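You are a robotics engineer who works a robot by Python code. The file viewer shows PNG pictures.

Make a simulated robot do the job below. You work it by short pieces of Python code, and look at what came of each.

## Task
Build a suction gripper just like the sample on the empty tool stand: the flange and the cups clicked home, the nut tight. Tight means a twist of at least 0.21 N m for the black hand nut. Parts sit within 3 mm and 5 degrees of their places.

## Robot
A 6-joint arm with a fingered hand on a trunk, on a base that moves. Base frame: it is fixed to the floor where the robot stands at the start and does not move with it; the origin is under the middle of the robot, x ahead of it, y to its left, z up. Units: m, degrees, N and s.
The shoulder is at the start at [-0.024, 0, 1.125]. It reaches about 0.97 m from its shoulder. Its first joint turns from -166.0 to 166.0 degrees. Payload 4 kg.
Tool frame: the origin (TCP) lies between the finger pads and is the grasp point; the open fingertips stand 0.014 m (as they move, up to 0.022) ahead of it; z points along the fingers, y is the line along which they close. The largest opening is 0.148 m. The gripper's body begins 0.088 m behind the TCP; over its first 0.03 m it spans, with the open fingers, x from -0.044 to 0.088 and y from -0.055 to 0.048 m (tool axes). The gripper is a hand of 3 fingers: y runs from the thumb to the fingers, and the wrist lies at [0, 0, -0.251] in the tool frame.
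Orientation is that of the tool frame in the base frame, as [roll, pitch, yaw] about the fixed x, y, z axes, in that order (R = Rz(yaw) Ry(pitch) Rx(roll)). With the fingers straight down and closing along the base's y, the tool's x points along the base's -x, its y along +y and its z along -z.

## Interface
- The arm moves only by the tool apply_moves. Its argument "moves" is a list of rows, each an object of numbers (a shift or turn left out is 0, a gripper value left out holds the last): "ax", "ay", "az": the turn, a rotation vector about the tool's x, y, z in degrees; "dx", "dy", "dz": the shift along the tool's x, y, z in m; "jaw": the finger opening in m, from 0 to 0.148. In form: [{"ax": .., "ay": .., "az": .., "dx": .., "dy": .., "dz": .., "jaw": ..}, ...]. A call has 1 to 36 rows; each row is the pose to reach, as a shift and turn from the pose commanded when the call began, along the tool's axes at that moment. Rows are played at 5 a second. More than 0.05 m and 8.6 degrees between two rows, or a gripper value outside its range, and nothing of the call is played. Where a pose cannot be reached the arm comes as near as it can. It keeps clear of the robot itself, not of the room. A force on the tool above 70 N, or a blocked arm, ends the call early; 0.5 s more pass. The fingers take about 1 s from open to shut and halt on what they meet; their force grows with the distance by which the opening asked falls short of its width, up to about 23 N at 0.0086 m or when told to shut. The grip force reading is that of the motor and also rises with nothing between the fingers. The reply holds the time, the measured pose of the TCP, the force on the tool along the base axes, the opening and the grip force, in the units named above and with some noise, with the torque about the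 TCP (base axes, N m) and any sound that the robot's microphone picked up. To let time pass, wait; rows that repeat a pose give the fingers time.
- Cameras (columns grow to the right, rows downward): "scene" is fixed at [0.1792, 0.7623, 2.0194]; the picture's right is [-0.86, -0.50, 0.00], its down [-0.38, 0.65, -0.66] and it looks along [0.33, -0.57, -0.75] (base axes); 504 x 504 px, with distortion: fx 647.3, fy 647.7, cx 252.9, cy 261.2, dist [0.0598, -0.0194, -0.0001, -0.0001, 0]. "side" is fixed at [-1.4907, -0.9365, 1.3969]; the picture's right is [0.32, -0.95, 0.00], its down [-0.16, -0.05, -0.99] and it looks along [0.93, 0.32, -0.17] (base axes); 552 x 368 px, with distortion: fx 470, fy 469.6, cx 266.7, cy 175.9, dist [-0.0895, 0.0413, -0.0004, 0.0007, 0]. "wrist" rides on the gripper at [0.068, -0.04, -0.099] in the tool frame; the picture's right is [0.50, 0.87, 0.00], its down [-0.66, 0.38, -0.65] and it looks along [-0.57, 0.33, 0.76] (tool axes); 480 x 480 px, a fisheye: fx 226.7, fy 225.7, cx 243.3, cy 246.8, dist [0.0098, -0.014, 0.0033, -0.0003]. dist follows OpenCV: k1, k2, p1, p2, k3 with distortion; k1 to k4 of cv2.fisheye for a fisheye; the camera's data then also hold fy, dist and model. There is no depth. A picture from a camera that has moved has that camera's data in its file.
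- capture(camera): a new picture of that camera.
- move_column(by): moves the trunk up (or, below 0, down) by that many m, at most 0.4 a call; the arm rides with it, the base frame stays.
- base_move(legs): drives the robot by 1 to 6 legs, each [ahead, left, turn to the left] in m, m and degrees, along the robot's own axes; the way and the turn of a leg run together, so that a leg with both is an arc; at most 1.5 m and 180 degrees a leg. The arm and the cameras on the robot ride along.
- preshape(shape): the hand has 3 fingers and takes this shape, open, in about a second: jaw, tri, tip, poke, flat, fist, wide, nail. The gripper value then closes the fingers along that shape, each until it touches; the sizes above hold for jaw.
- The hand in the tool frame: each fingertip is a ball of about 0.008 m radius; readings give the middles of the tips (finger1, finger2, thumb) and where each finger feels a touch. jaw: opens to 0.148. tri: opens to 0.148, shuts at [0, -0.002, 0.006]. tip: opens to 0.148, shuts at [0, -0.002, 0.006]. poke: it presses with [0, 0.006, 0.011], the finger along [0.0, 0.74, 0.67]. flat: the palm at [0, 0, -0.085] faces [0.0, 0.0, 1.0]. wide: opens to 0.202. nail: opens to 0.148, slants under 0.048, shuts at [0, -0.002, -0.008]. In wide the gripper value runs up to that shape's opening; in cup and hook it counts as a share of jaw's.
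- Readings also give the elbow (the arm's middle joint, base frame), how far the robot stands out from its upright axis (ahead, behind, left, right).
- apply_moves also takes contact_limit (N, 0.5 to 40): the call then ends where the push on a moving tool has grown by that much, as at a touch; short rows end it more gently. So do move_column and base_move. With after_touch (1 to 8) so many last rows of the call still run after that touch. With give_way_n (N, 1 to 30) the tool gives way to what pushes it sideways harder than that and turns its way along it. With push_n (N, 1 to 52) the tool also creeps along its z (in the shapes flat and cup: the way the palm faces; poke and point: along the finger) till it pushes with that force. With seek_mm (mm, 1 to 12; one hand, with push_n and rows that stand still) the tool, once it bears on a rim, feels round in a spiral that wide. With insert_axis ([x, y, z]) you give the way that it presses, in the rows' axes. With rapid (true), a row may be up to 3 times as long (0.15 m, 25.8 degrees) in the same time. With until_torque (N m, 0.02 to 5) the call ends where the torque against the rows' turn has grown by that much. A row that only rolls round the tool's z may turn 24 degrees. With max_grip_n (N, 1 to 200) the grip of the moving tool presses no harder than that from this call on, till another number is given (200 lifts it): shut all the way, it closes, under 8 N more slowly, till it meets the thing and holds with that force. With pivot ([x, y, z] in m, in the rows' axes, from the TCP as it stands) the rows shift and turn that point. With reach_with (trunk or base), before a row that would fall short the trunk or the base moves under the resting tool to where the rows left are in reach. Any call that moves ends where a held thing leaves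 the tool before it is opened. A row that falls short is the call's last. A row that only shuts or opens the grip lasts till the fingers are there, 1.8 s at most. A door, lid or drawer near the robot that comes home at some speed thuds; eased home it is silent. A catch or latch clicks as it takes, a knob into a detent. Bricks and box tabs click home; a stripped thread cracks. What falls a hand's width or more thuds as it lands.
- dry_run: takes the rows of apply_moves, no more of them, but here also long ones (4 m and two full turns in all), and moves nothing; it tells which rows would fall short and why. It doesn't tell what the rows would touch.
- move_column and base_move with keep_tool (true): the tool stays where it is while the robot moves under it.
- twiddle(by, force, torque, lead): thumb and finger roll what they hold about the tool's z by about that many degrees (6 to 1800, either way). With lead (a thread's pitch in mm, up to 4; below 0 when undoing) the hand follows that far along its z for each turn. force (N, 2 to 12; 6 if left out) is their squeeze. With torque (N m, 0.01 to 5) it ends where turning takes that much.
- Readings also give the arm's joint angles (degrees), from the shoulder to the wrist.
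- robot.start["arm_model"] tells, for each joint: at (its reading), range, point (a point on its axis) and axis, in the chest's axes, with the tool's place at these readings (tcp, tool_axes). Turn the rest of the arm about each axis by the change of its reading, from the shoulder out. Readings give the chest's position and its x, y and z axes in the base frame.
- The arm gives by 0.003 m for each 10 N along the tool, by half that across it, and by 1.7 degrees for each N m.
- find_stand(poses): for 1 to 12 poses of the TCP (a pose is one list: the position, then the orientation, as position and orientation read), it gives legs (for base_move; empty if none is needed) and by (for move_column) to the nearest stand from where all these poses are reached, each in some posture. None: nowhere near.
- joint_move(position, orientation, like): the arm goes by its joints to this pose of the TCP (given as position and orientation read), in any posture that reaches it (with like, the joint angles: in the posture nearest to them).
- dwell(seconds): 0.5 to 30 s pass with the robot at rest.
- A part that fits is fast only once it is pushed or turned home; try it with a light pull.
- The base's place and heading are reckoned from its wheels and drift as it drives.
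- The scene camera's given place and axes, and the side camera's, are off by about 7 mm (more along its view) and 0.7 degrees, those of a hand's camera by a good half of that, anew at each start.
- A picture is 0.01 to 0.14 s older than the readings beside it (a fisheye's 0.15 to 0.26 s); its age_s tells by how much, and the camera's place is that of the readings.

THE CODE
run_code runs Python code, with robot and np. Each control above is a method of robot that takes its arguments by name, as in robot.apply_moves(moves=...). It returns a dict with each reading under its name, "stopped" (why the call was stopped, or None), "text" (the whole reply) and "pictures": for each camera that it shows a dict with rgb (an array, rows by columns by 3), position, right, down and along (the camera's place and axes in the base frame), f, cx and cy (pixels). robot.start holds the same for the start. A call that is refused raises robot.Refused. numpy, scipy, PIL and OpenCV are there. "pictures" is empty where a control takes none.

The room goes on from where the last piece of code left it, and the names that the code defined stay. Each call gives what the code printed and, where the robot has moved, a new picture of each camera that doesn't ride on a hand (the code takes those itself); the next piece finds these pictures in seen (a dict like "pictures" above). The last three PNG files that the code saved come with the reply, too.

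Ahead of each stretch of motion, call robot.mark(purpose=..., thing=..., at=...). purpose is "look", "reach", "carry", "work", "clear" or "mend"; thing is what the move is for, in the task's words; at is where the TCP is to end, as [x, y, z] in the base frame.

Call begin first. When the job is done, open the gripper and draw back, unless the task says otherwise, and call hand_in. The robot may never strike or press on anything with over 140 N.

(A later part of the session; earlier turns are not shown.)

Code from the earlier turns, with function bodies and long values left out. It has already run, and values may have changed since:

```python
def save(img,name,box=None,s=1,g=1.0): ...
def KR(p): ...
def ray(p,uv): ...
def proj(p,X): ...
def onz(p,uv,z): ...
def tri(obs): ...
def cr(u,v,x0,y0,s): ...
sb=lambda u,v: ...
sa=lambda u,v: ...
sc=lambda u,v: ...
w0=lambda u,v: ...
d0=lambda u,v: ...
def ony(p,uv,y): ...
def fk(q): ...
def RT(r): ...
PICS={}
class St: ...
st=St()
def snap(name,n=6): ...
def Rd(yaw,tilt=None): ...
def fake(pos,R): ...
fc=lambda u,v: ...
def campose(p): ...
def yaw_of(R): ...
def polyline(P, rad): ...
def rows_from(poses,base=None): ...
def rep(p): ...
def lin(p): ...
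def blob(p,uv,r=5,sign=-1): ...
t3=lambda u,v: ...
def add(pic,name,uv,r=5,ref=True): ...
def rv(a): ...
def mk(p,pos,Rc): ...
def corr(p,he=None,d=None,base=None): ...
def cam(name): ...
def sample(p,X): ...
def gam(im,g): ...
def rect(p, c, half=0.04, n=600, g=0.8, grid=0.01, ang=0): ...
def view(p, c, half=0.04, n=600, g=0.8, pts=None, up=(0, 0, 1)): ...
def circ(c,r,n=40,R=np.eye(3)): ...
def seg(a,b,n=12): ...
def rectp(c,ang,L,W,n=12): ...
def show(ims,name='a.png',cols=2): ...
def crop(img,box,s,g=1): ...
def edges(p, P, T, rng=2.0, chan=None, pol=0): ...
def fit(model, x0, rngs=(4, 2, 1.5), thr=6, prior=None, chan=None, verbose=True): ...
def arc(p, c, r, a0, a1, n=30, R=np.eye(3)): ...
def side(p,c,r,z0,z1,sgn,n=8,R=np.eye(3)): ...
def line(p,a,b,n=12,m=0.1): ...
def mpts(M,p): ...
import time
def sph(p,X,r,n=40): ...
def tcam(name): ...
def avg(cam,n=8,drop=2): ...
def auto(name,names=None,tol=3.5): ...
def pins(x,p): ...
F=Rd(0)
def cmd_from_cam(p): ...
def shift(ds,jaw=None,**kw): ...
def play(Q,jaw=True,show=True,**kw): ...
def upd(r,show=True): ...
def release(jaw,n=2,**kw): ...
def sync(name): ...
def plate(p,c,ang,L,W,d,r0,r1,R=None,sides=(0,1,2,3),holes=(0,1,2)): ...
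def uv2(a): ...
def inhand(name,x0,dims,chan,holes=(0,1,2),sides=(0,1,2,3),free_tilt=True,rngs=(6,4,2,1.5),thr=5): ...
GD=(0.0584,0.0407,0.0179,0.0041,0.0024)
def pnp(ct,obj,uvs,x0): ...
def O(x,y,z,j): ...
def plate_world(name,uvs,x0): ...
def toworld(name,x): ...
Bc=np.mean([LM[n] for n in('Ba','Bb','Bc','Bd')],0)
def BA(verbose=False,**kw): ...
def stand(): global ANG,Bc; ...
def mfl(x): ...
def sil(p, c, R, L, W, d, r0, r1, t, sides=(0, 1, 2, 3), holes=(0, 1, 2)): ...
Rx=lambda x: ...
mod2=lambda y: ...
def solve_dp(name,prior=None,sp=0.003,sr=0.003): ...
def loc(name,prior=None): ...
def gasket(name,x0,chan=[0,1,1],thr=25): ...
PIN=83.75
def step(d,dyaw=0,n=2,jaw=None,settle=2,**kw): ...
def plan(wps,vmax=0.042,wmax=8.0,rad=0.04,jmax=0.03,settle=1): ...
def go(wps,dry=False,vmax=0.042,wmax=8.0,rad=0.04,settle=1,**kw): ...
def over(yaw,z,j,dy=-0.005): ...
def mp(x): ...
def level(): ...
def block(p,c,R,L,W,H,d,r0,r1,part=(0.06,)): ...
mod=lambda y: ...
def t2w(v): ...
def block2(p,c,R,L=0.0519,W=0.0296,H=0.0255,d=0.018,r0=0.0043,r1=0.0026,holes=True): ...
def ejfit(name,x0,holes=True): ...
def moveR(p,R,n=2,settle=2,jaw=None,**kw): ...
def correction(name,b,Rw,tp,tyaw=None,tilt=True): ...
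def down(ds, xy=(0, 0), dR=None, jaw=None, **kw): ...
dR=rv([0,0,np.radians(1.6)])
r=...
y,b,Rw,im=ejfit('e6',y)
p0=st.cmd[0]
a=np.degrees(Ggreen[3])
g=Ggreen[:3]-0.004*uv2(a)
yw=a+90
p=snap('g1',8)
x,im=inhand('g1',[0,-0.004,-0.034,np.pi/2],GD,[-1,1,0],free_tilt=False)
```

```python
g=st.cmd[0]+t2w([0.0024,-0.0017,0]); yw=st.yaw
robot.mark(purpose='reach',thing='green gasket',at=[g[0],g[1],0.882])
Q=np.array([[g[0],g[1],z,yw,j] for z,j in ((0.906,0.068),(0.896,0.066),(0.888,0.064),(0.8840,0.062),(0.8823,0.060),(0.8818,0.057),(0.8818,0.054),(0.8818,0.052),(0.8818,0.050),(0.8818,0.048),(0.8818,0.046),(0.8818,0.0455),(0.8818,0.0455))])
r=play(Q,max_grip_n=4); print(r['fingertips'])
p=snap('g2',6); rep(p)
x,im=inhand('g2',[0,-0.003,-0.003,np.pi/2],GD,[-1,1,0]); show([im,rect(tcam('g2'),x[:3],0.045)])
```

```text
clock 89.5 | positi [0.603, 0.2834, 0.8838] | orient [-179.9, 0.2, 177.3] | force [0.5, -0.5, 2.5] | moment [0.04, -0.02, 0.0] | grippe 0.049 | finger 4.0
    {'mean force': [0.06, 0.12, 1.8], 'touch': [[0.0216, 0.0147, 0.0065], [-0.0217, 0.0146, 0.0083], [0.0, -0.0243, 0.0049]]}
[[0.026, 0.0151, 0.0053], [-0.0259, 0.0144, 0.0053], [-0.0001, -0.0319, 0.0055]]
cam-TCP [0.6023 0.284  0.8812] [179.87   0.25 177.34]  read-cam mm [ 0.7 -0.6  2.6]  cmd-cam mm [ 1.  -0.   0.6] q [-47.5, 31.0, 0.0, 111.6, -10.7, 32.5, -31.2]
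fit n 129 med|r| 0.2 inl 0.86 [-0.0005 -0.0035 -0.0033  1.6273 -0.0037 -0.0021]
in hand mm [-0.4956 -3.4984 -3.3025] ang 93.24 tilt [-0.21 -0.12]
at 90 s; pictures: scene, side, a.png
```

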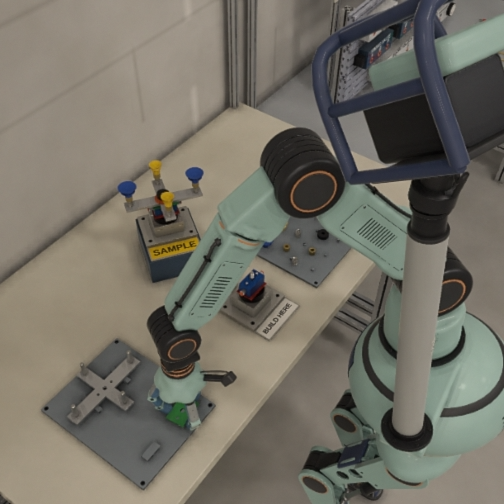

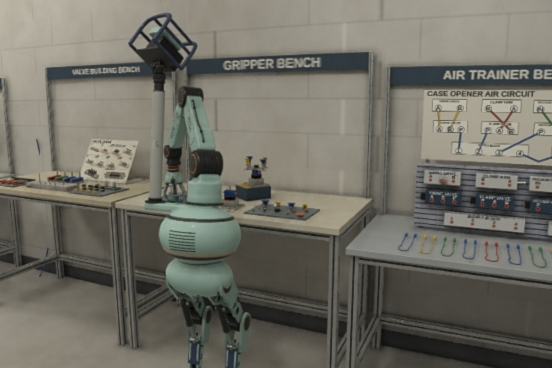

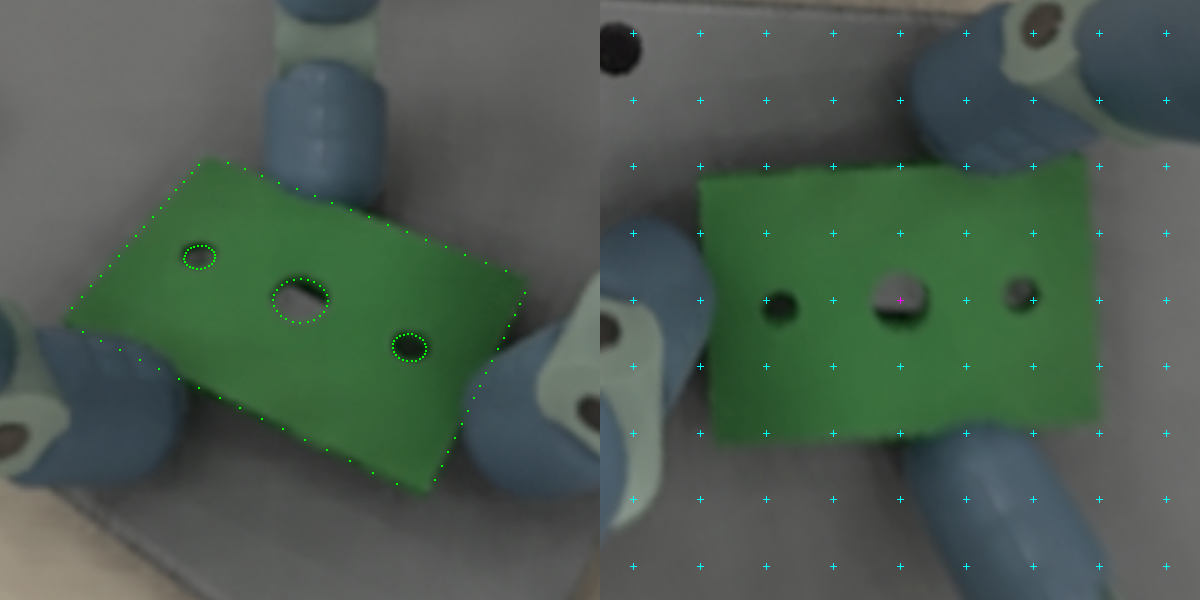

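```python
yw2=PIN+180-np.degrees(x[3]); t=Bc-Rd(yw2)@F@x[:3]+[0.0008,0,0]
robot.mark(purpose='carry',thing='green gasket',at=[t[0],t[1],0.953])
Q0=np.array([[g[0],g[1],z,yw,0.0455] for z in (0.885,0.891)])
keep=st.cmd; st.cmd=(Q0[-1,:3],keep[1])
Q1=plan([([g[0],g[1]-0.01,1.0],yw2,0.0455),([t[0],t[1]+0.01,1.008],yw2,0.0455),([t[0],t[1],0.982],yw2,0.0455)],vmax=0.033,rad=0.06,settle=2); st.cmd=keep
r=play(np.vstack([Q0,Q1])); print(r['fingertips'])
p=snap('g3',8); rep(p); c=loc('g3'); y,cw,a,im=gasket('g3',x,chan=[1,0,1]); show([im],cols=1)
```

```text
clock 93.2 | positi [0.6236, -0.0226, 0.9811] | orient [179.8, 0.1, 170.7] | force [0.6, 0.6, -0.2] | moment [0.05, -0.01, -0.03] | grippe 0.0476 | finger 4.2
    {'touch': [[0.0198, 0.0158, 0.0051], [-0.0202, 0.0154, 0.0051], [0.0002, -0.0248, 0.0063]]}
[[0.026, 0.0151, 0.0053], [-0.0263, 0.0169, 0.0051], [0.0, -0.0313, 0.0059]]
cam-TCP [ 0.6231 -0.0232  0.9812] [179.85  -0.01 170.61]  read-cam mm [ 0.5  0.6 -0.1]  cmd-cam mm [2.2 0.9 0.8] q [-6.4, 3.1, 0.0, 132.7, -1.3, 36.7, -73.6]
loc g3 ['Ba', 'Bb', 'Bd', 'Sa', 'T1', 'T4'] maxres 0.08 DP [ 0.5  0.6 -0.8] sd [0.17 0.22 0.21] TP [ 0.6237 -0.0226  0.9804] rpy [179.8    0.02 170.65]
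fit n 122 med|r| 0.1 inl 0.99 [-0.0007 -0.0038 -0.0028  1.632  -0.0039 -0.0151]
in hand [-0.68 -3.8  -2.82] [93.51 -0.22 -0.86] world [ 0.625  -0.019   0.9776] need mm [0.63 0.05] deg -0.41
at 93 s; pictures: scene, side, a.png
```

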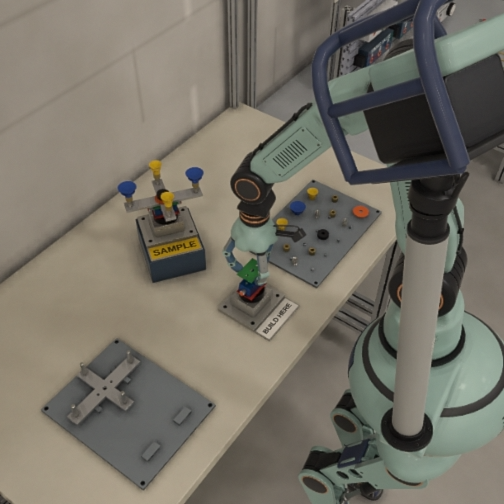

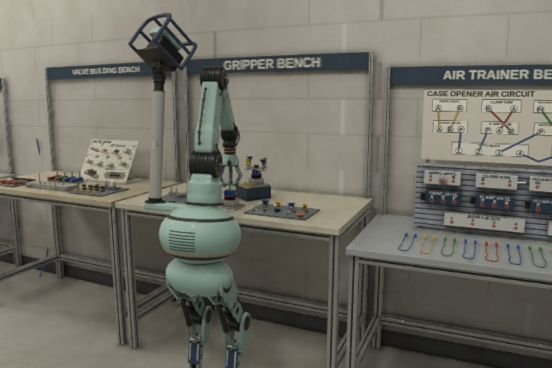

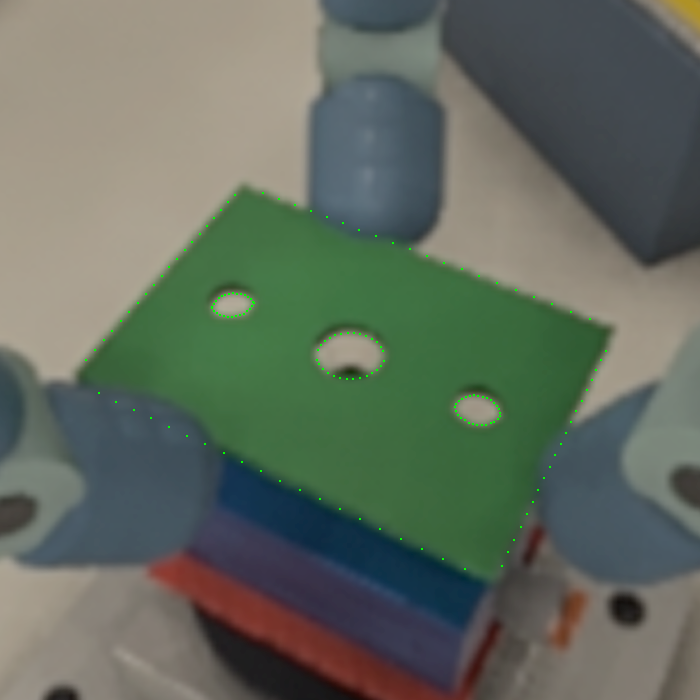

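```python
r=down([0.002,0.004,0.006,0.009,0.013,0.017,0.019,0.0192,0.0192],xy=(0.0006,0.0),dR=rv([0,0,np.radians(-0.4)]),contact_limit=2.5); st.yaw-=0.4; print(r['fingertips'])
p=snap('g4',8); c=loc('g4'); 
def gasket(name,x0,chan=[0,1,1],thr=25,holes=(0,1,2)):
    ct=tcam(name); mod=lambda y:sil(ct,y[:3],Rx(y),0.05755,0.040,0.018,0.0046,0.00296,0.002,holes=holes)
    y=fit(mod,x0[:6],rngs=(3,2,1.5),chan=chan,thr=thr,verbose=True); cw,a=toworld(name,y)
    print('in hand',(y[:3]*1e3).round(2),np.degrees(y[3:6]).round(2),'world',cw,'need mm',((Bc-cw)[:2]*1e3).round(2),'deg %.2f'%(PIN-a%180))
    return y,cw,a,view(ct,y[:3],0.045,700,0.7,mpts(mod(y),ct))
y,cw,a,im=gasket('g4',y,chan=[1,-2,1],thr=15,holes=())
show([im,view(c,np.r_[Bc[:2],0.957],0.026,700,0.6,np.vstack([circ(np.r_[(Bc+k*0.018*uv2(PIN))[:2],0.952],0.0025,16) for k in (1,-1)]))])
```

```text
clock 94.8 | positi [0.6246, -0.0241, 0.9747] | orient [179.9, 0.0, 170.1] | force [-0.2, 0.1, 0.1] | moment [0.01, 0.0, -0.02] | grippe 0.0434 | finger 4.0
   STOP: stopped in row 5: the force on the tool changed by as much as was asked; the commanded pose now lies on the row's line, as far along as the tool got
[[0.0212, 0.0117, 0.0045], [-0.0211, 0.0118, 0.0039], [0.0, -0.0267, 0.0043]]
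loc g4 ['Ba', 'Bb', 'Bd', 'Sa', 'T1', 'T4'] maxres 0.11 DP [ 1.6  0.1 -0.2] sd [0.16 0.21 0.2 ] TP [ 0.6249 -0.0227  0.9735] rpy [179.82   0.12 170.16]
fit n 28 med|r| 0.09 inl 1.0 [-0.0341 -0.0323 -0.0437  1.9996 -0.9073  0.0447]
in hand [-34.11 -32.3  -43.68] [114.57 -51.99   2.56] world [0.6641 0.0034 0.93  ] need mm [-38.52 -22.27] deg -20.98
at 95 s; pictures: scene, side, a.png
```

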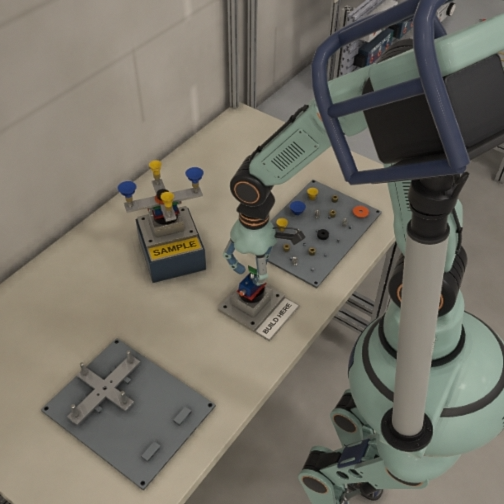

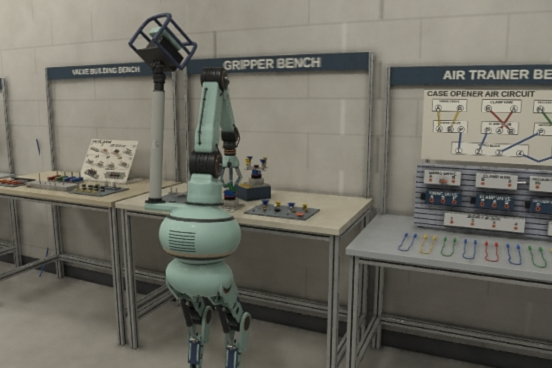

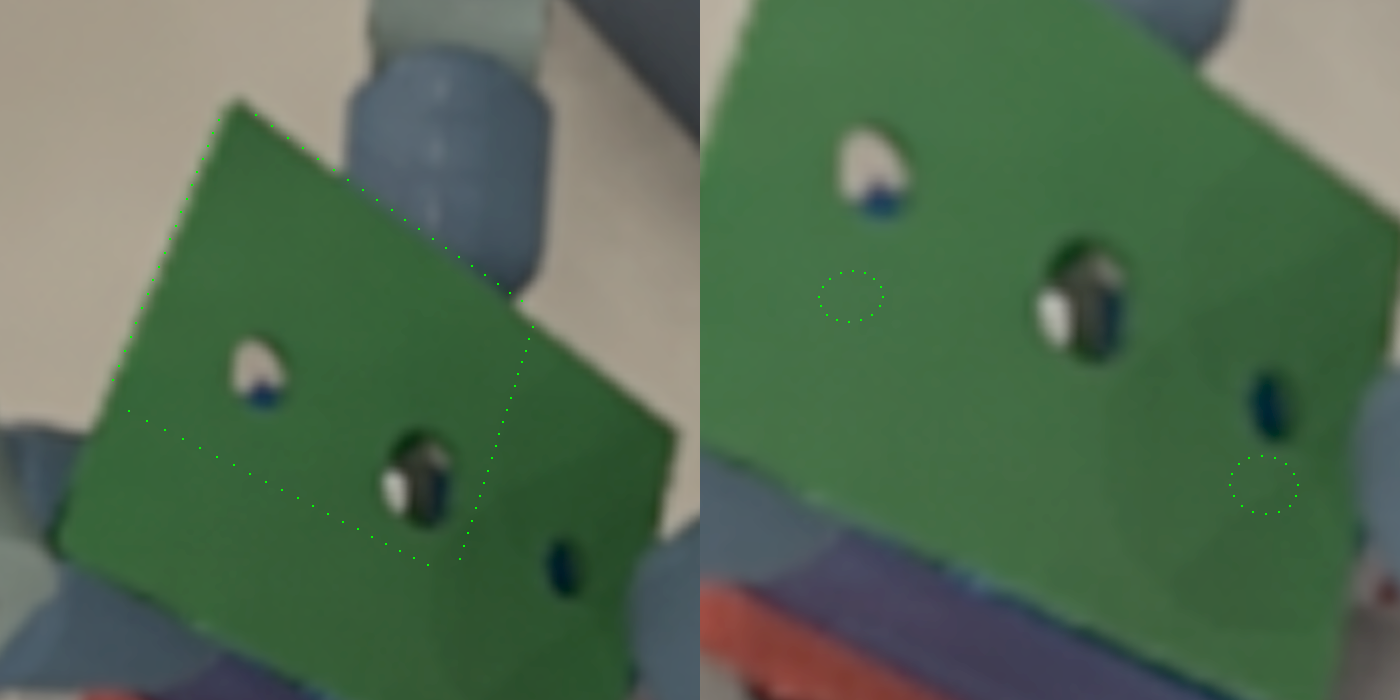

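```python
time.sleep(1.0)
p=snap('g5',8); c=loc('g5'); print(st.r['text'])
save(p['rgb'],'a.png',(120,110,380,340),4,0.7)
S=avg('scene',6); D=avg('side',6)
show([crop(S['rgb'],(215,240,295,320),8,0.8),crop(D['rgb'],(205,165,255,215),12.8,0.8)],'b.png')
```

```text
loc g5 ['Ba', 'Bb', 'Bd', 'Sa', 'T1', 'T4'] maxres 0.11 DP [ 1.6  0.1 -0.2] sd [0.16 0.21 0.2 ] TP [ 0.6249 -0.0227  0.9735] rpy [179.82   0.13 170.16]
clock: 94.8
position: [0.6246, -0.0241, 0.9747]
orientation: [179.9, 0.0, 170.1]
force: [-0.2, 0.1, 0.1]
moment: [0.01, 0.0, -0.02]
gripper_width: 0.0434
finger_force: 4.0
shape: jaw
fingertips: [[0.0212, 0.0117, 0.0045], [-0.0211, 0.0118, 0.0039], [0.0, -0.0267, 0.0043]]
joint angles: [-6.3, 4.1, 0.0, 132.8, -1.3, 35.4, -73.0]
elbow: [0.3944, -0.0544, 1.4844]
joints allow a turn about the tool's z of: [240.0, -100.0]
trunk travel left (down, up): [-0.275, 0.042]
robot x, y, heading: [0.3043, -0.0586, -0.2]
stands out: [0.384, 0.278, 0.361, 0.26]
chest position: [0.2529, -0.0596, 1.129]
chest axes: [[0.9912, -0.0045, -0.1323], [0.0045, 1.0, 0.0], [0.1323, -0.0006, 0.9912]]
stopped in row 5: the force on the tool changed by as much as was asked; the commanded pose now lies on the row's line, as far along as the tool got
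at 95 s; pictures: a.png, b.png
```

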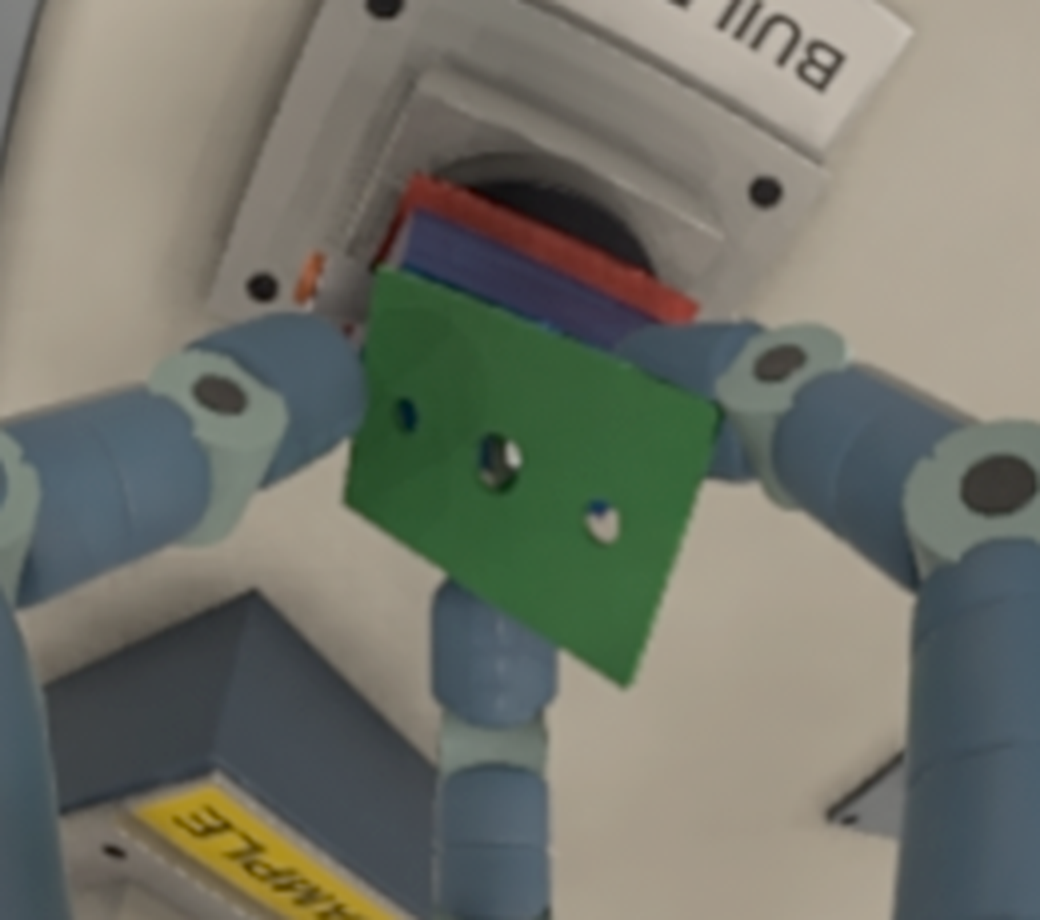

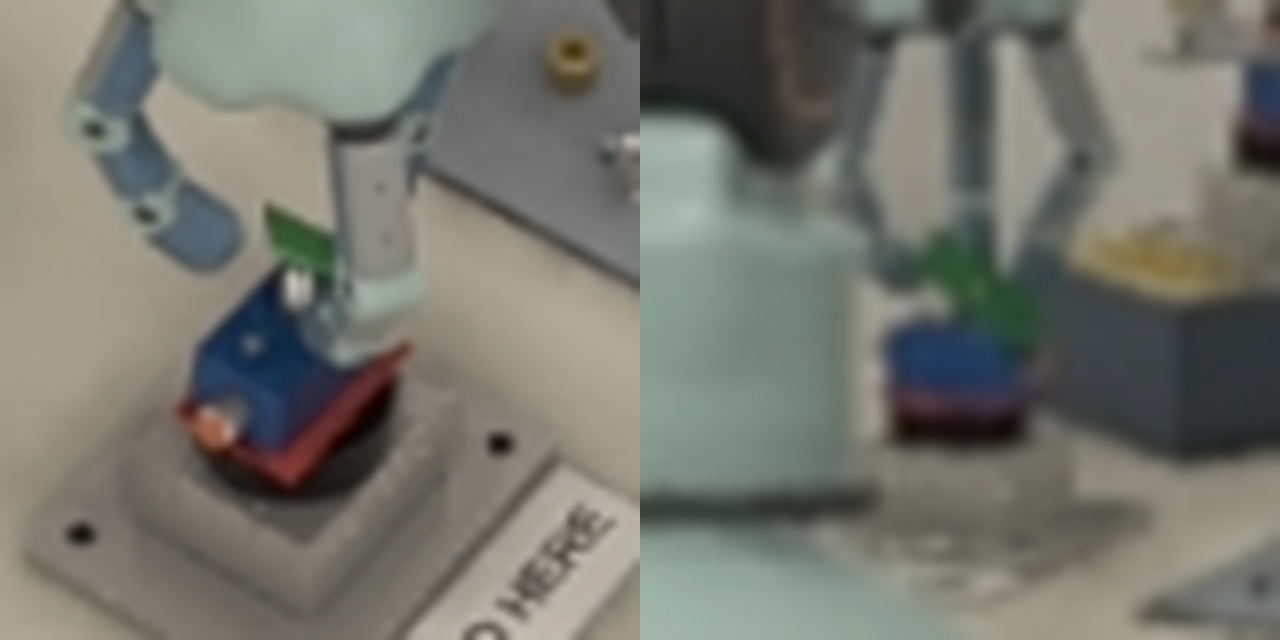

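```python
ct=tcam('g5'); q=lambda u,v:cr(u,v,120,110,4)
cs=[q(*uv) for uv in ((603,522),(499,461),(405,413),(627,688),(344,502),(380,266),(722,405))]
ob7=np.array([[-.018,0,-.001],[0,0,-.001],[.018,0,-.001],[-.02878,.02,0],[.02878,.02,0],[.02878,-.02,0],[-.02878,-.02,0]])
y1=pnp(ct,ob7,cs,[0,-0.003,-0.003,np.pi/2,-0.7,0])
def report(name,y):
    c=cam(name); cw,a=toworld(name,y); Rw=c['TR']@F@Rx(y); u=uv2(PIN); v=uv2(PIN-90); B=np.r_[Bc[:2],0]
    loc_=lambda X:np.array([(X-B)@u*1e3,(X-B)@v*1e3,X[2]*1e3]).round(1)
    print('(long, across(far+), z) mm; centre',loc_(cw),'normal',np.array([Rw[:,2]@u,Rw[:,2]@v,Rw[2,2]]).round(3),'long axis',np.array([Rw[:,0]@u,Rw[:,0]@v,Rw[2,0]]).round(3))
    print('corners',[loc_(cw+Rw@o).tolist() for o in ob7[3:]]); print('holes',[loc_(cw+Rw@o).tolist() for o in ob7[:3]])
    print('tips f1,f2,thumb',[loc_(c['TP']+c['TR']@t).tolist() for t in PICS[name]['tips']]); return cw,Rw
y,cw,a,im=gasket('g5',y1,chan=[1,-2,1],thr=8,holes=()); cw,Rw=report('g5',y); report('g5',y1)
c=cam('g5'); stud=np.vstack([circ(np.r_[Bc[:2],z],r,20) for z,r in ((0.9708,0.003),(0.9693,0.004))])
pts=np.vstack([cw+rectp([0,0,0],0,.05755,.04,20)@Rw.T,stud,rectp(np.r_[Bc[:2],0.9464],PIN,.052,.03)])
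cS=cam('S0'); cS['rgb']=S['rgb']
show([view(c,cw,0.045,750,0.6,pts),view(cS,cw,0.045,750,0.6,pts)])
```

```text
pnp [ 4.0613  1.9115 -1.3446] [113.2759 -45.1447  -4.7193] 1.2321290903527142
fit n 76 med|r| 0.18 inl 0.87 [ 0.0042  0.0022 -0.0008  1.9822 -0.7963 -0.1063]
in hand [ 4.21  2.19 -0.8 ] [113.57 -45.62  -6.09] world [ 0.6204 -0.0242  0.9727] need mm [5.25 5.28] deg -19.99
(long, across(far+), z) mm; centre [ -5.8  -4.6 972.7] normal [-0.72   0.049  0.692] long axis [-0.645  0.323 -0.693]
corners [[17.9, 5.0, 996.7], [-19.2, 23.6, 956.8], [-29.5, -14.3, 948.8], [7.6, -32.8, 988.7]]
holes [[6.5, -10.5, 984.5], [-5.1, -4.7, 972.0], [-16.7, 1.1, 959.6]]
tips f1,f2,thumb [[9.1, -20.7, 969.0], [6.6, 21.5, 969.7], [-30.5, -2.0, 969.2]]
(long, across(far+), z) mm; centre [ -5.5  -4.5 972.2] normal [-0.713  0.028  0.7  ] long axis [-0.656  0.327 -0.681]
corners [[18.3, 5.0, 996.1], [-19.5, 23.8, 956.9], [-29.4, -14.0, 948.3], [8.4, -32.8, 987.5]]
holes [[7.0, -10.4, 983.7], [-4.8, -4.5, 971.5], [-16.6, 1.4, 959.2]]
tips f1,f2,thumb [[9.1, -20.7, 969.0], [6.6, 21.5, 969.7], [-30.5, -2.0, 969.2]]
at 95 s; pictures: a.png
```

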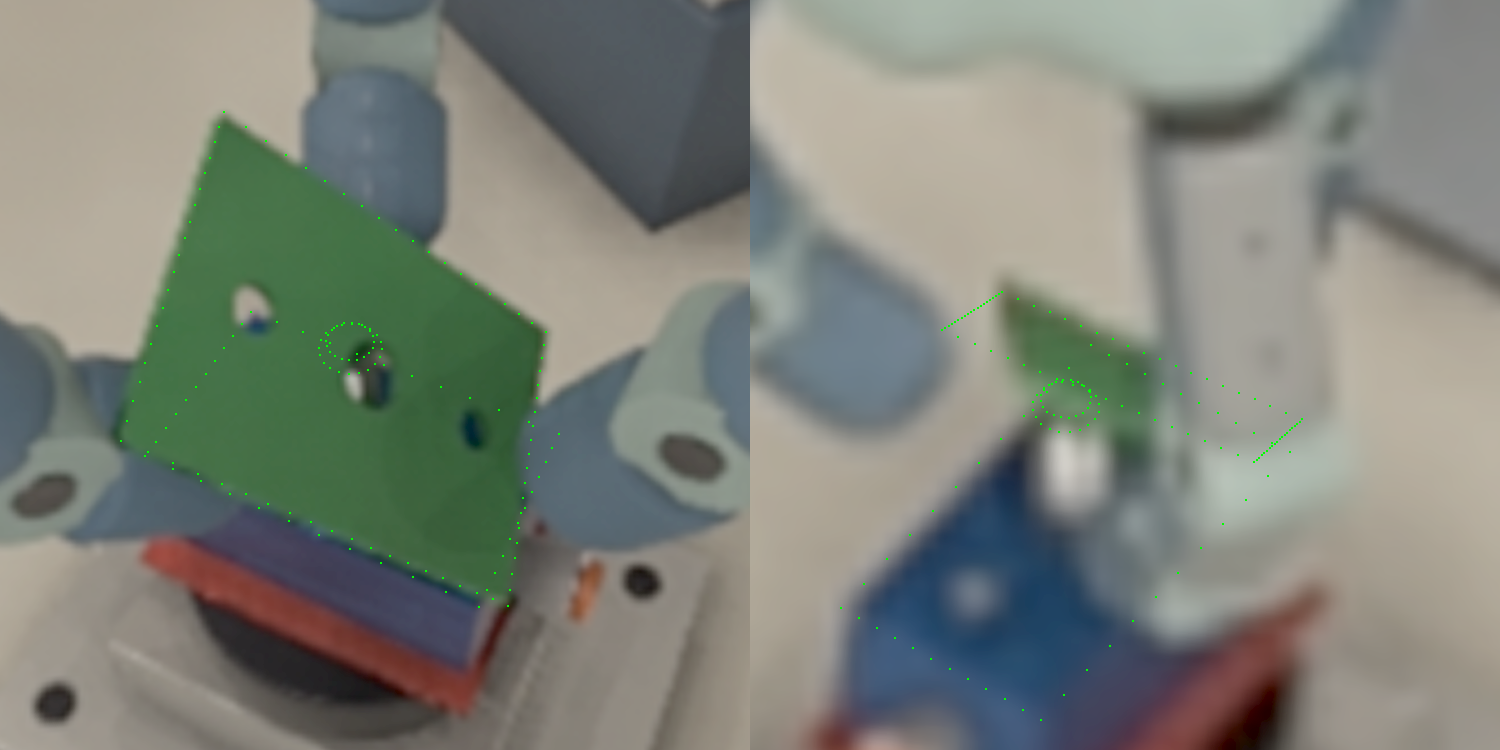

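```python
c=cam('g5'); u=uv2(PIN); v=uv2(PIN-90); B=np.r_[Bc[:2],0]
L_=lambda X:np.array([(X-B)@u*1e3,(X-B)@v*1e3,X[2]*1e3]).round(1)
W_=lambda l,a,z:B+u*l/1e3+v*a/1e3+[0,0,z/1e3]
def joint(uv,az,sg,w=0.0095):
    rad=c['TR']@np.array([np.cos(az),np.sin(az),0]); nrm=np.cross(rad,c['TR'][:,2]); 
    if nrm@(c['position']-c['TP'])<0: nrm=-nrm
    d=ray(c,uv); t=(w-(c['position']-c['TP'])@nrm)/(d@nrm); X=c['position']+d*t-nrm*w; return X,(X-c['TP'])@rad,(X-c['TP'])@c['TR'][:,2]
for n,uv,az in (('f1 distal',q(780,363),30),('f1 mid',q(998,485),30),('th distal',q(219,395),-90)):
    X,r_,z_=joint(uv,np.radians(az),1); print(n,L_(X),r_,z_)
J=joint(q(780,363),np.radians(30),1)[0]; T=c['TP']+c['TR']@PICS['g5']['tips'][0]
P=np.array([cw+Rw@[a,b,-0.002] for a in np.linspace(-.02878,.02878,60) for b in np.linspace(-.02,.02,41)])
def dseg(P,a,b):
    t=np.clip((P-a)@(b-a)/((b-a)@(b-a)),0,1); d=np.linalg.norm(P-(a+t[:,None]*(b-a)),axis=1); k=d.argmin(); return d[k]*1e3,L_(P[k]),t[k]
print('finger1 link',dseg(P,T,J))
hole=np.linalg.norm(P-(cw-Rw[:,2]*0.002),axis=1)>0.0046
for k in (1,-1): hole&=np.linalg.norm(P-(cw-Rw[:,2]*0.002+k*0.018*Rw[:,0]),axis=1)>0.003
print('pin',dseg(P[hole],W_(-18,0,940),W_(-18,0,952)))
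print('stud',dseg(P[hole],W_(0,0,940),W_(0,0,966.8)))
Pl=np.array([L_(X) for X in P]); ins=(np.abs(Pl[:,0])<26)&(np.abs(Pl[:,1])<15); print('above ejector',Pl[ins][Pl[ins,2].argmin()],'lowest',Pl[Pl[:,2].argmin()])
show([view(c,W_(2,-18,978),0.022,700,0.6),view(c,W_(-5,-4,970),0.014,700,0.6,np.vstack([circ(W_(0,0,z),r,30) for z,r in ((970.8,0.003),(969.3,0.004))]))])
```

```text
f1 distal [ 19.3 -35.3 987.1] 0.041978823342286205 -0.013548397293632991
f1 mid [  26.2  -45.9 1017.1] 0.05458359087951674 -0.043592992981320626
th distal [-42.8  -2.8 991.4] 0.03888716535197321 -0.017936195470966365
finger1 link (np.float64(8.84490717506571), array([  9.5, -31. , 987.7]), np.float64(0.7653863709687441))
pin (np.float64(3.3625908689905115), array([-20.6,   0.1, 954.2]), np.float64(1.0))
stud (np.float64(6.090502581081671), array([ -4. ,   0.5, 971.3]), np.float64(1.0))
above ejector [-25.8  -5.8 949.2] lowest [-28.1 -14.3 947.4]
at 95 s; pictures: a.png
```

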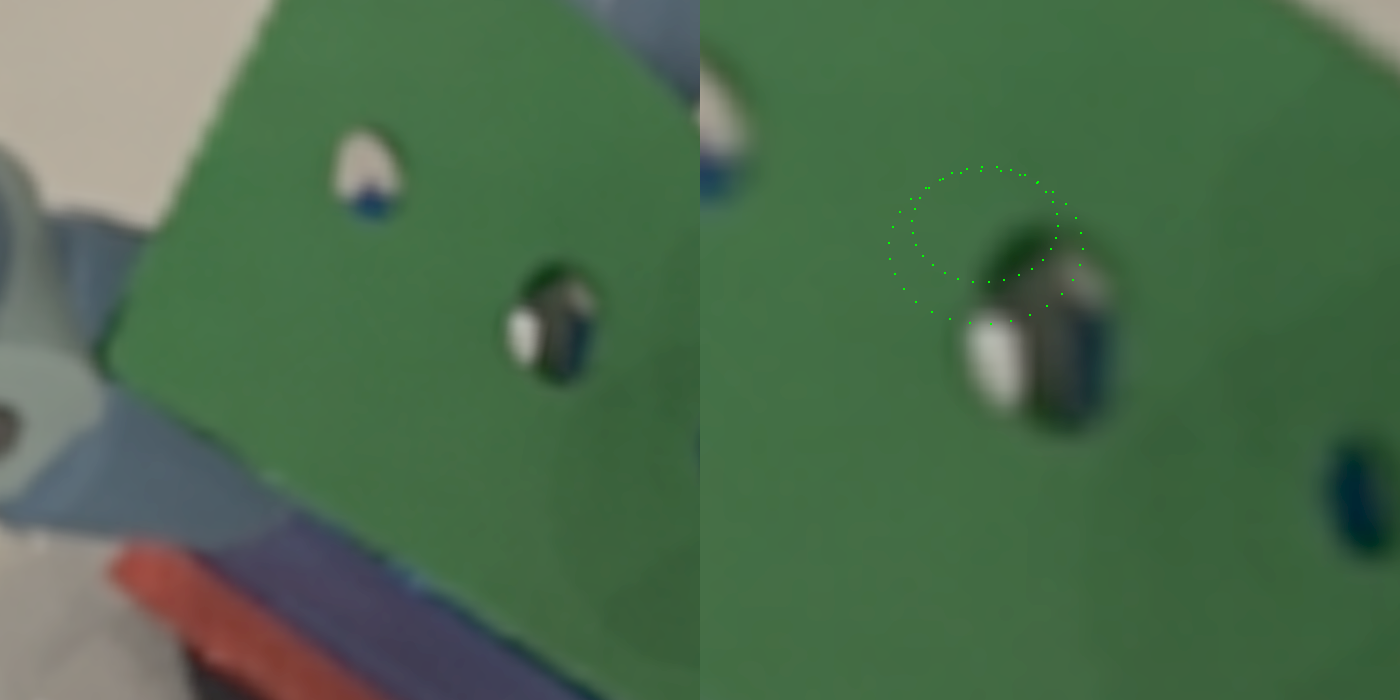

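```python
robot.mark(purpose='mend',thing='green gasket',at=W_(-2.5,-3.3,976).tolist())
print(st.cmd[0],c['TP'],L_(c['TP']),st.yaw)
p0=st.cmd[0].copy(); p0[2]=c['TP'][2]+0.001; st.cmd=(p0,st.cmd[1]); d=W_(-2.5,-3.3,975.7)-c['TP']; y0=st.yaw
Q=np.array([[*(p0+d*k),y0+7.5*k,j] for k,j in ((0.55,0.028),(0.9,0.021),(1,0.016),(1,0.012),(1,0.012))])
r=play(Q,max_grip_n=4); print(r['fingertips'])
p=snap('g6',8); c=loc('g6'); save(p['rgb'],'a.png',(120,110,380,340),4,0.7)
D=avg('side',6); S=avg('scene',6); show([crop(S['rgb'],(215,240,295,320),8,0.8),crop(D['rgb'],(205,165,255,215),12.8,0.8)],'b.png')
```

```text
[ 0.6259 -0.0223  0.9755] [ 0.6249 -0.0227  0.9735] [ -3.9  -0.3 973.5] 170.11242047856823
clock 97.7 | positi [0.6237, -0.0214, 0.9768] | orient [180.0, 0.0, 177.7] | force [2.1, 0.6, 0.6] | moment [0.02, -0.02, 0.02] | grippe 0.0132 | finger 0.0
    {'mean force': [1.83, 1.21, 0.6], 'touch': [None, [-0.0055, 0.0038, 0.008], None]}
[[0.0075, 0.0045, 0.0028], [-0.0108, 0.006, 0.0049], [0.0003, -0.0106, 0.0038]]
loc g6 ['Ba', 'Bb', 'Bd', 'T1'] maxres 0.03 DP [1.4 0.4 0.6] sd [0.28 0.27 0.27] TP [ 0.6233 -0.0204  0.976 ] rpy [179.91   0.04 177.64]
at 98 s; pictures: scene, side, a.png, b.png
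```

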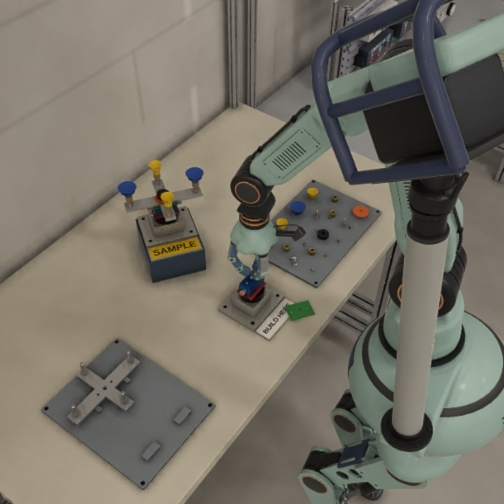

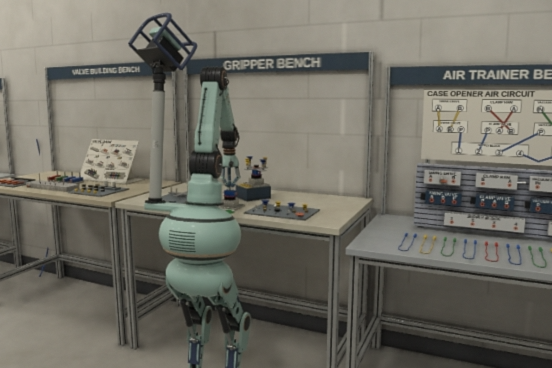

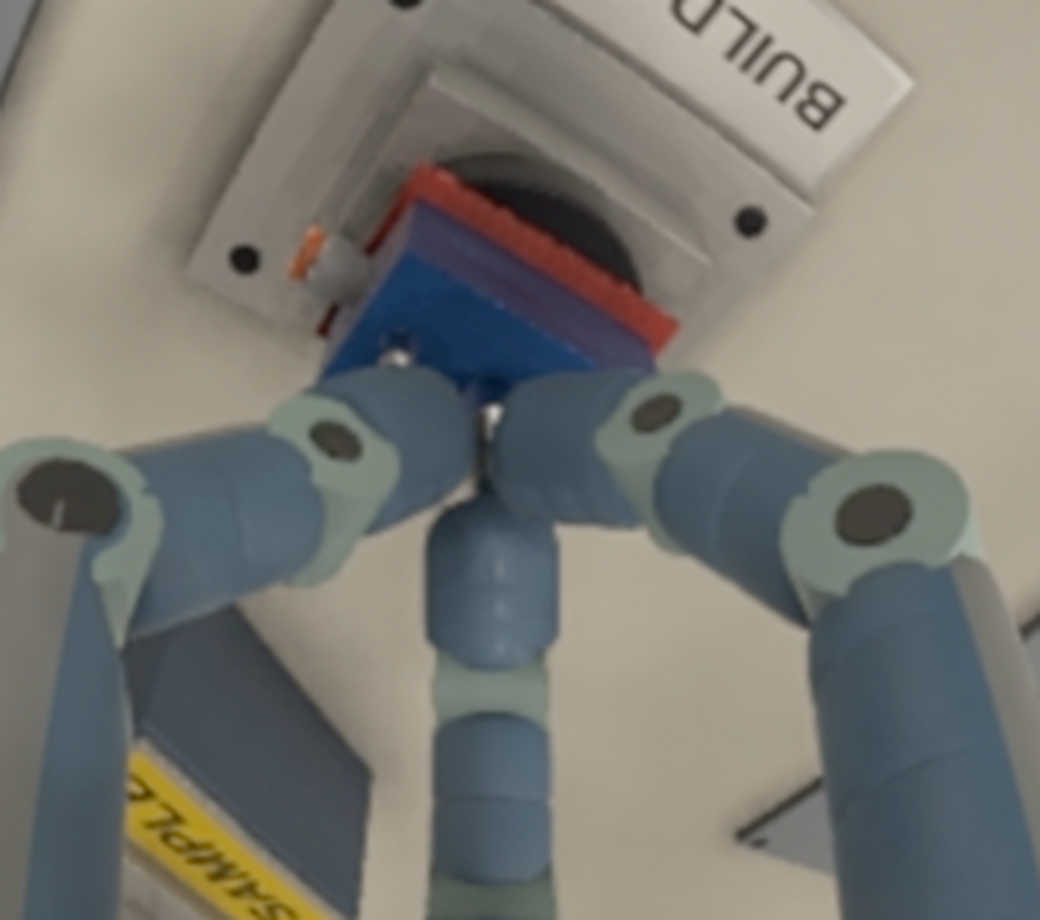

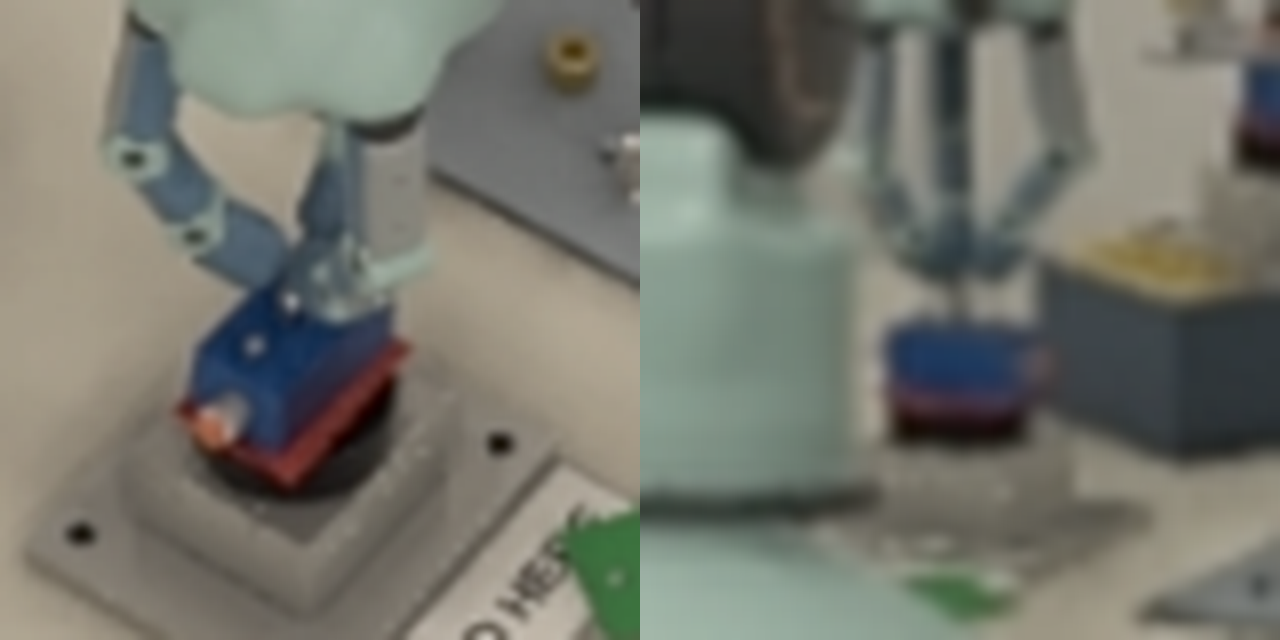

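```python
cS=cam('S0'); cS['rgb']=S['rgb']
c0_=onz(cS,[300,310],0.866); print(c0_)
show([rect(cS,c0_,0.06,700),view(cS,c0_,0.06,700)])
def mod(x): return plate(cS,[x[0],x[1],0.866],x[2],0.0584,0.0407,.018,.004,.0024,holes=())
best=None
for a0 in (30,45,60):
    x=fit(mod,[c0_[0],c0_[1],np.radians(a0)],chan=[-1,1,0],thr=5); print(np.degrees(x[2]))
print([onz(cam('r12'),t3(*q),0.864) for q in ((684,165),(1008,337),(632,268),(945,425))])
print(onz(cam('e3'),w0(480,33),0.861),onz(cam('e3'),w0(700,58),0.861),onz(cam('e3'),w0(200,103),0.861))
```

```text
[ 0.5199 -0.0543  0.866 ]
fit n 64 med|r| 0.21 inl 0.84 [ 0.5212 -0.0543  0.8546]
48.96613931307722
fit n 64 med|r| 0.21 inl 0.86 [ 0.5211 -0.0543  0.8563]
49.06104125436939
fit n 64 med|r| 0.2 inl 0.8 [ 0.5211 -0.0544  0.8551]
48.99632819148081
[array([ 0.5297, -0.0652,  0.864 ]), array([0.5414, 0.0493, 0.864 ]), array([ 0.5666, -0.0691,  0.864 ]), array([0.5794, 0.0436, 0.864 ])]
[0.4683 0.0046 0.861 ] [0.4838 0.1095 0.861 ] [ 0.4547 -0.1396  0.861 ]
at 98 s; pictures: a.png
```

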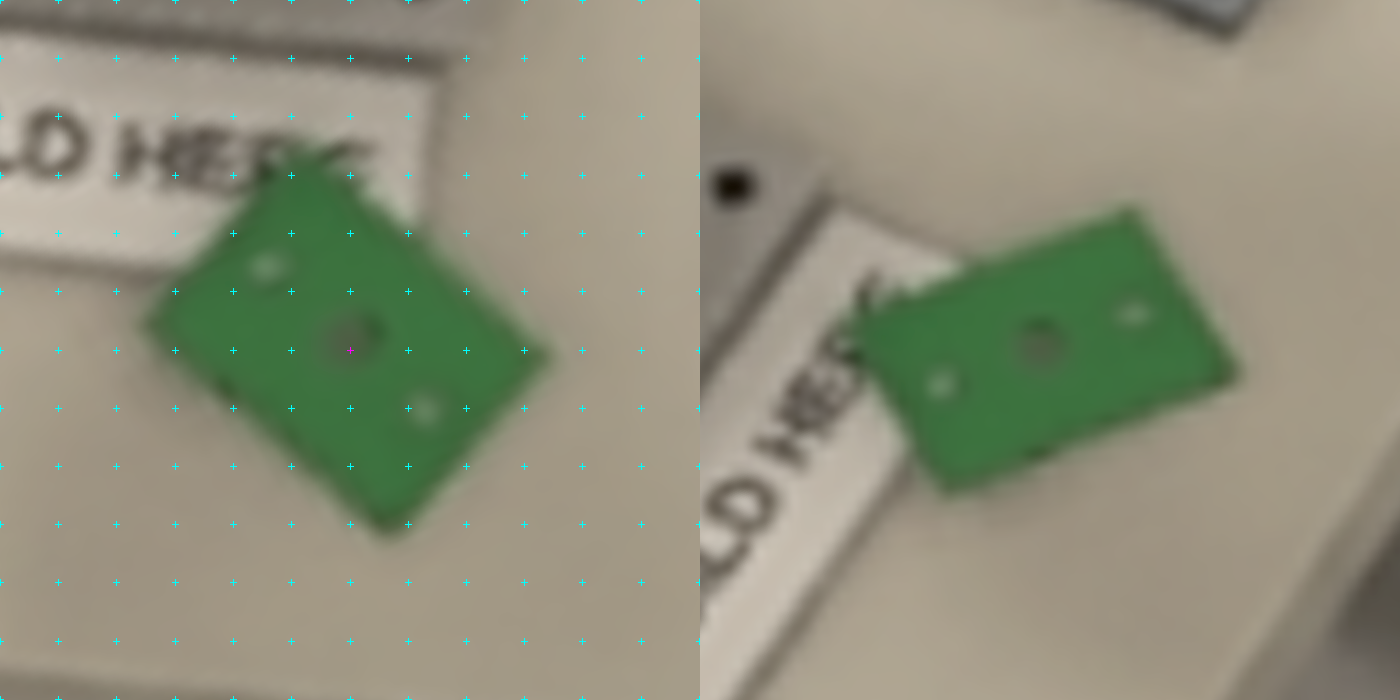

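```python
robot.mark(purpose='mend',thing='green gasket',at=[0.519,-0.057,0.905])
p0=st.cmd[0].copy()
play(np.array([[p0[0]+0.001,p0[1],p0[2],st.yaw,0.024],[p0[0]+0.001,p0[1],p0[2]+0.01,st.yaw,0.034],[p0[0]-0.002,p0[1],p0[2]+0.024,st.yaw-3,0.045],[p0[0]-0.012,p0[1]-0.004,p0[2]+0.028,st.yaw-8,0.048]]),max_grip_n=200)
r=upd(robot.preshape(shape='nail')); print(r['fingertips']); st.jaw=r['gripper_width']
g=np.array([0.5212,-0.0543,0])-0.003*uv2(49)
wp=[([g[0]+0.005,g[1],0.985],143,0.07),([g[0],g[1],0.91],139,0.048)]
go(wp,dry=True); go(wp,settle=2,vmax=0.03); print(st.r['fingertips'],st.r['joint angles'])
p=snap('g7',8); c=loc('g7'); save(p['rgb'],'a.png',(110,90,390,340),4,0.7)
```

```text
clock 99.1 | positi [0.6097, -0.0268, 1.0053] | orient [179.9, 0.3, 169.4] | force [-0.5, -0.5, -0.2] | moment [-0.03, 0.0, -0.04] | grippe 0.0461 | finger 0.0
clock 100.0 | positi [0.6102, -0.0268, 1.0051] | orient [180.0, 0.2, 169.5] | force [-0.1, 0.4, 0.3] | moment [0.0, -0.02, 0.01] | grippe 0.1389 | finger 0.1
[[0.0706, 0.0393, 0.0061], [-0.0701, 0.0414, 0.0074], [-0.0003, -0.0808, 0.0059]]
8 would fall short: row 4, 5, 6, 7, 8 (row 4: joint 3 at its end (1 is at the shoulder); short by 0.013 m and 3.0 degrees; the last pose is in reach with the trunk moved by -0.1 m; with reach_with the robot looks for a place from which the rows are in reach)
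fingertips at the last pose, as now bent (base frame): [[0.492, 0.019, 0.904], [0.598, -0.072, 0.903], [0.466, -0.118, 0.903]]
clock 101.3 | positi [0.5417, -0.0514, 0.9809] | orient [179.7, -0.3, 147.6] | force [-0.2, 0.5, -0.2] | moment [-0.01, 0.03, -0.01] | grippe 0.0921 | finger 0.1
    {'out of reach, approached as far as the arm can': 'row 4 (row 4: joint 3 at its end (1 is at the shoulder); short by 0.008 m and 2.0 degrees)'}
[[0.0427, 0.026, 0.0058], [-0.0425, 0.0249, 0.0054], [0.0001, -0.0552, 0.0058]] [-1.6, -7.7, 0.0, 146.7, 0.3, 33.5, -56.6]
PICTURE CHANGED during capture 85.29629629629626
loc g7 ['Ba', 'Bb', 'Bd', 'T1', 'T4'] maxres 0.48 DP [ 1.1  0.5 -1.4] sd [0.32 0.4  0.38] TP [ 0.5414 -0.051   0.9799] rpy [179.5   -0.34 147.73]
at 101 s; pictures: scene, side, a.png
```

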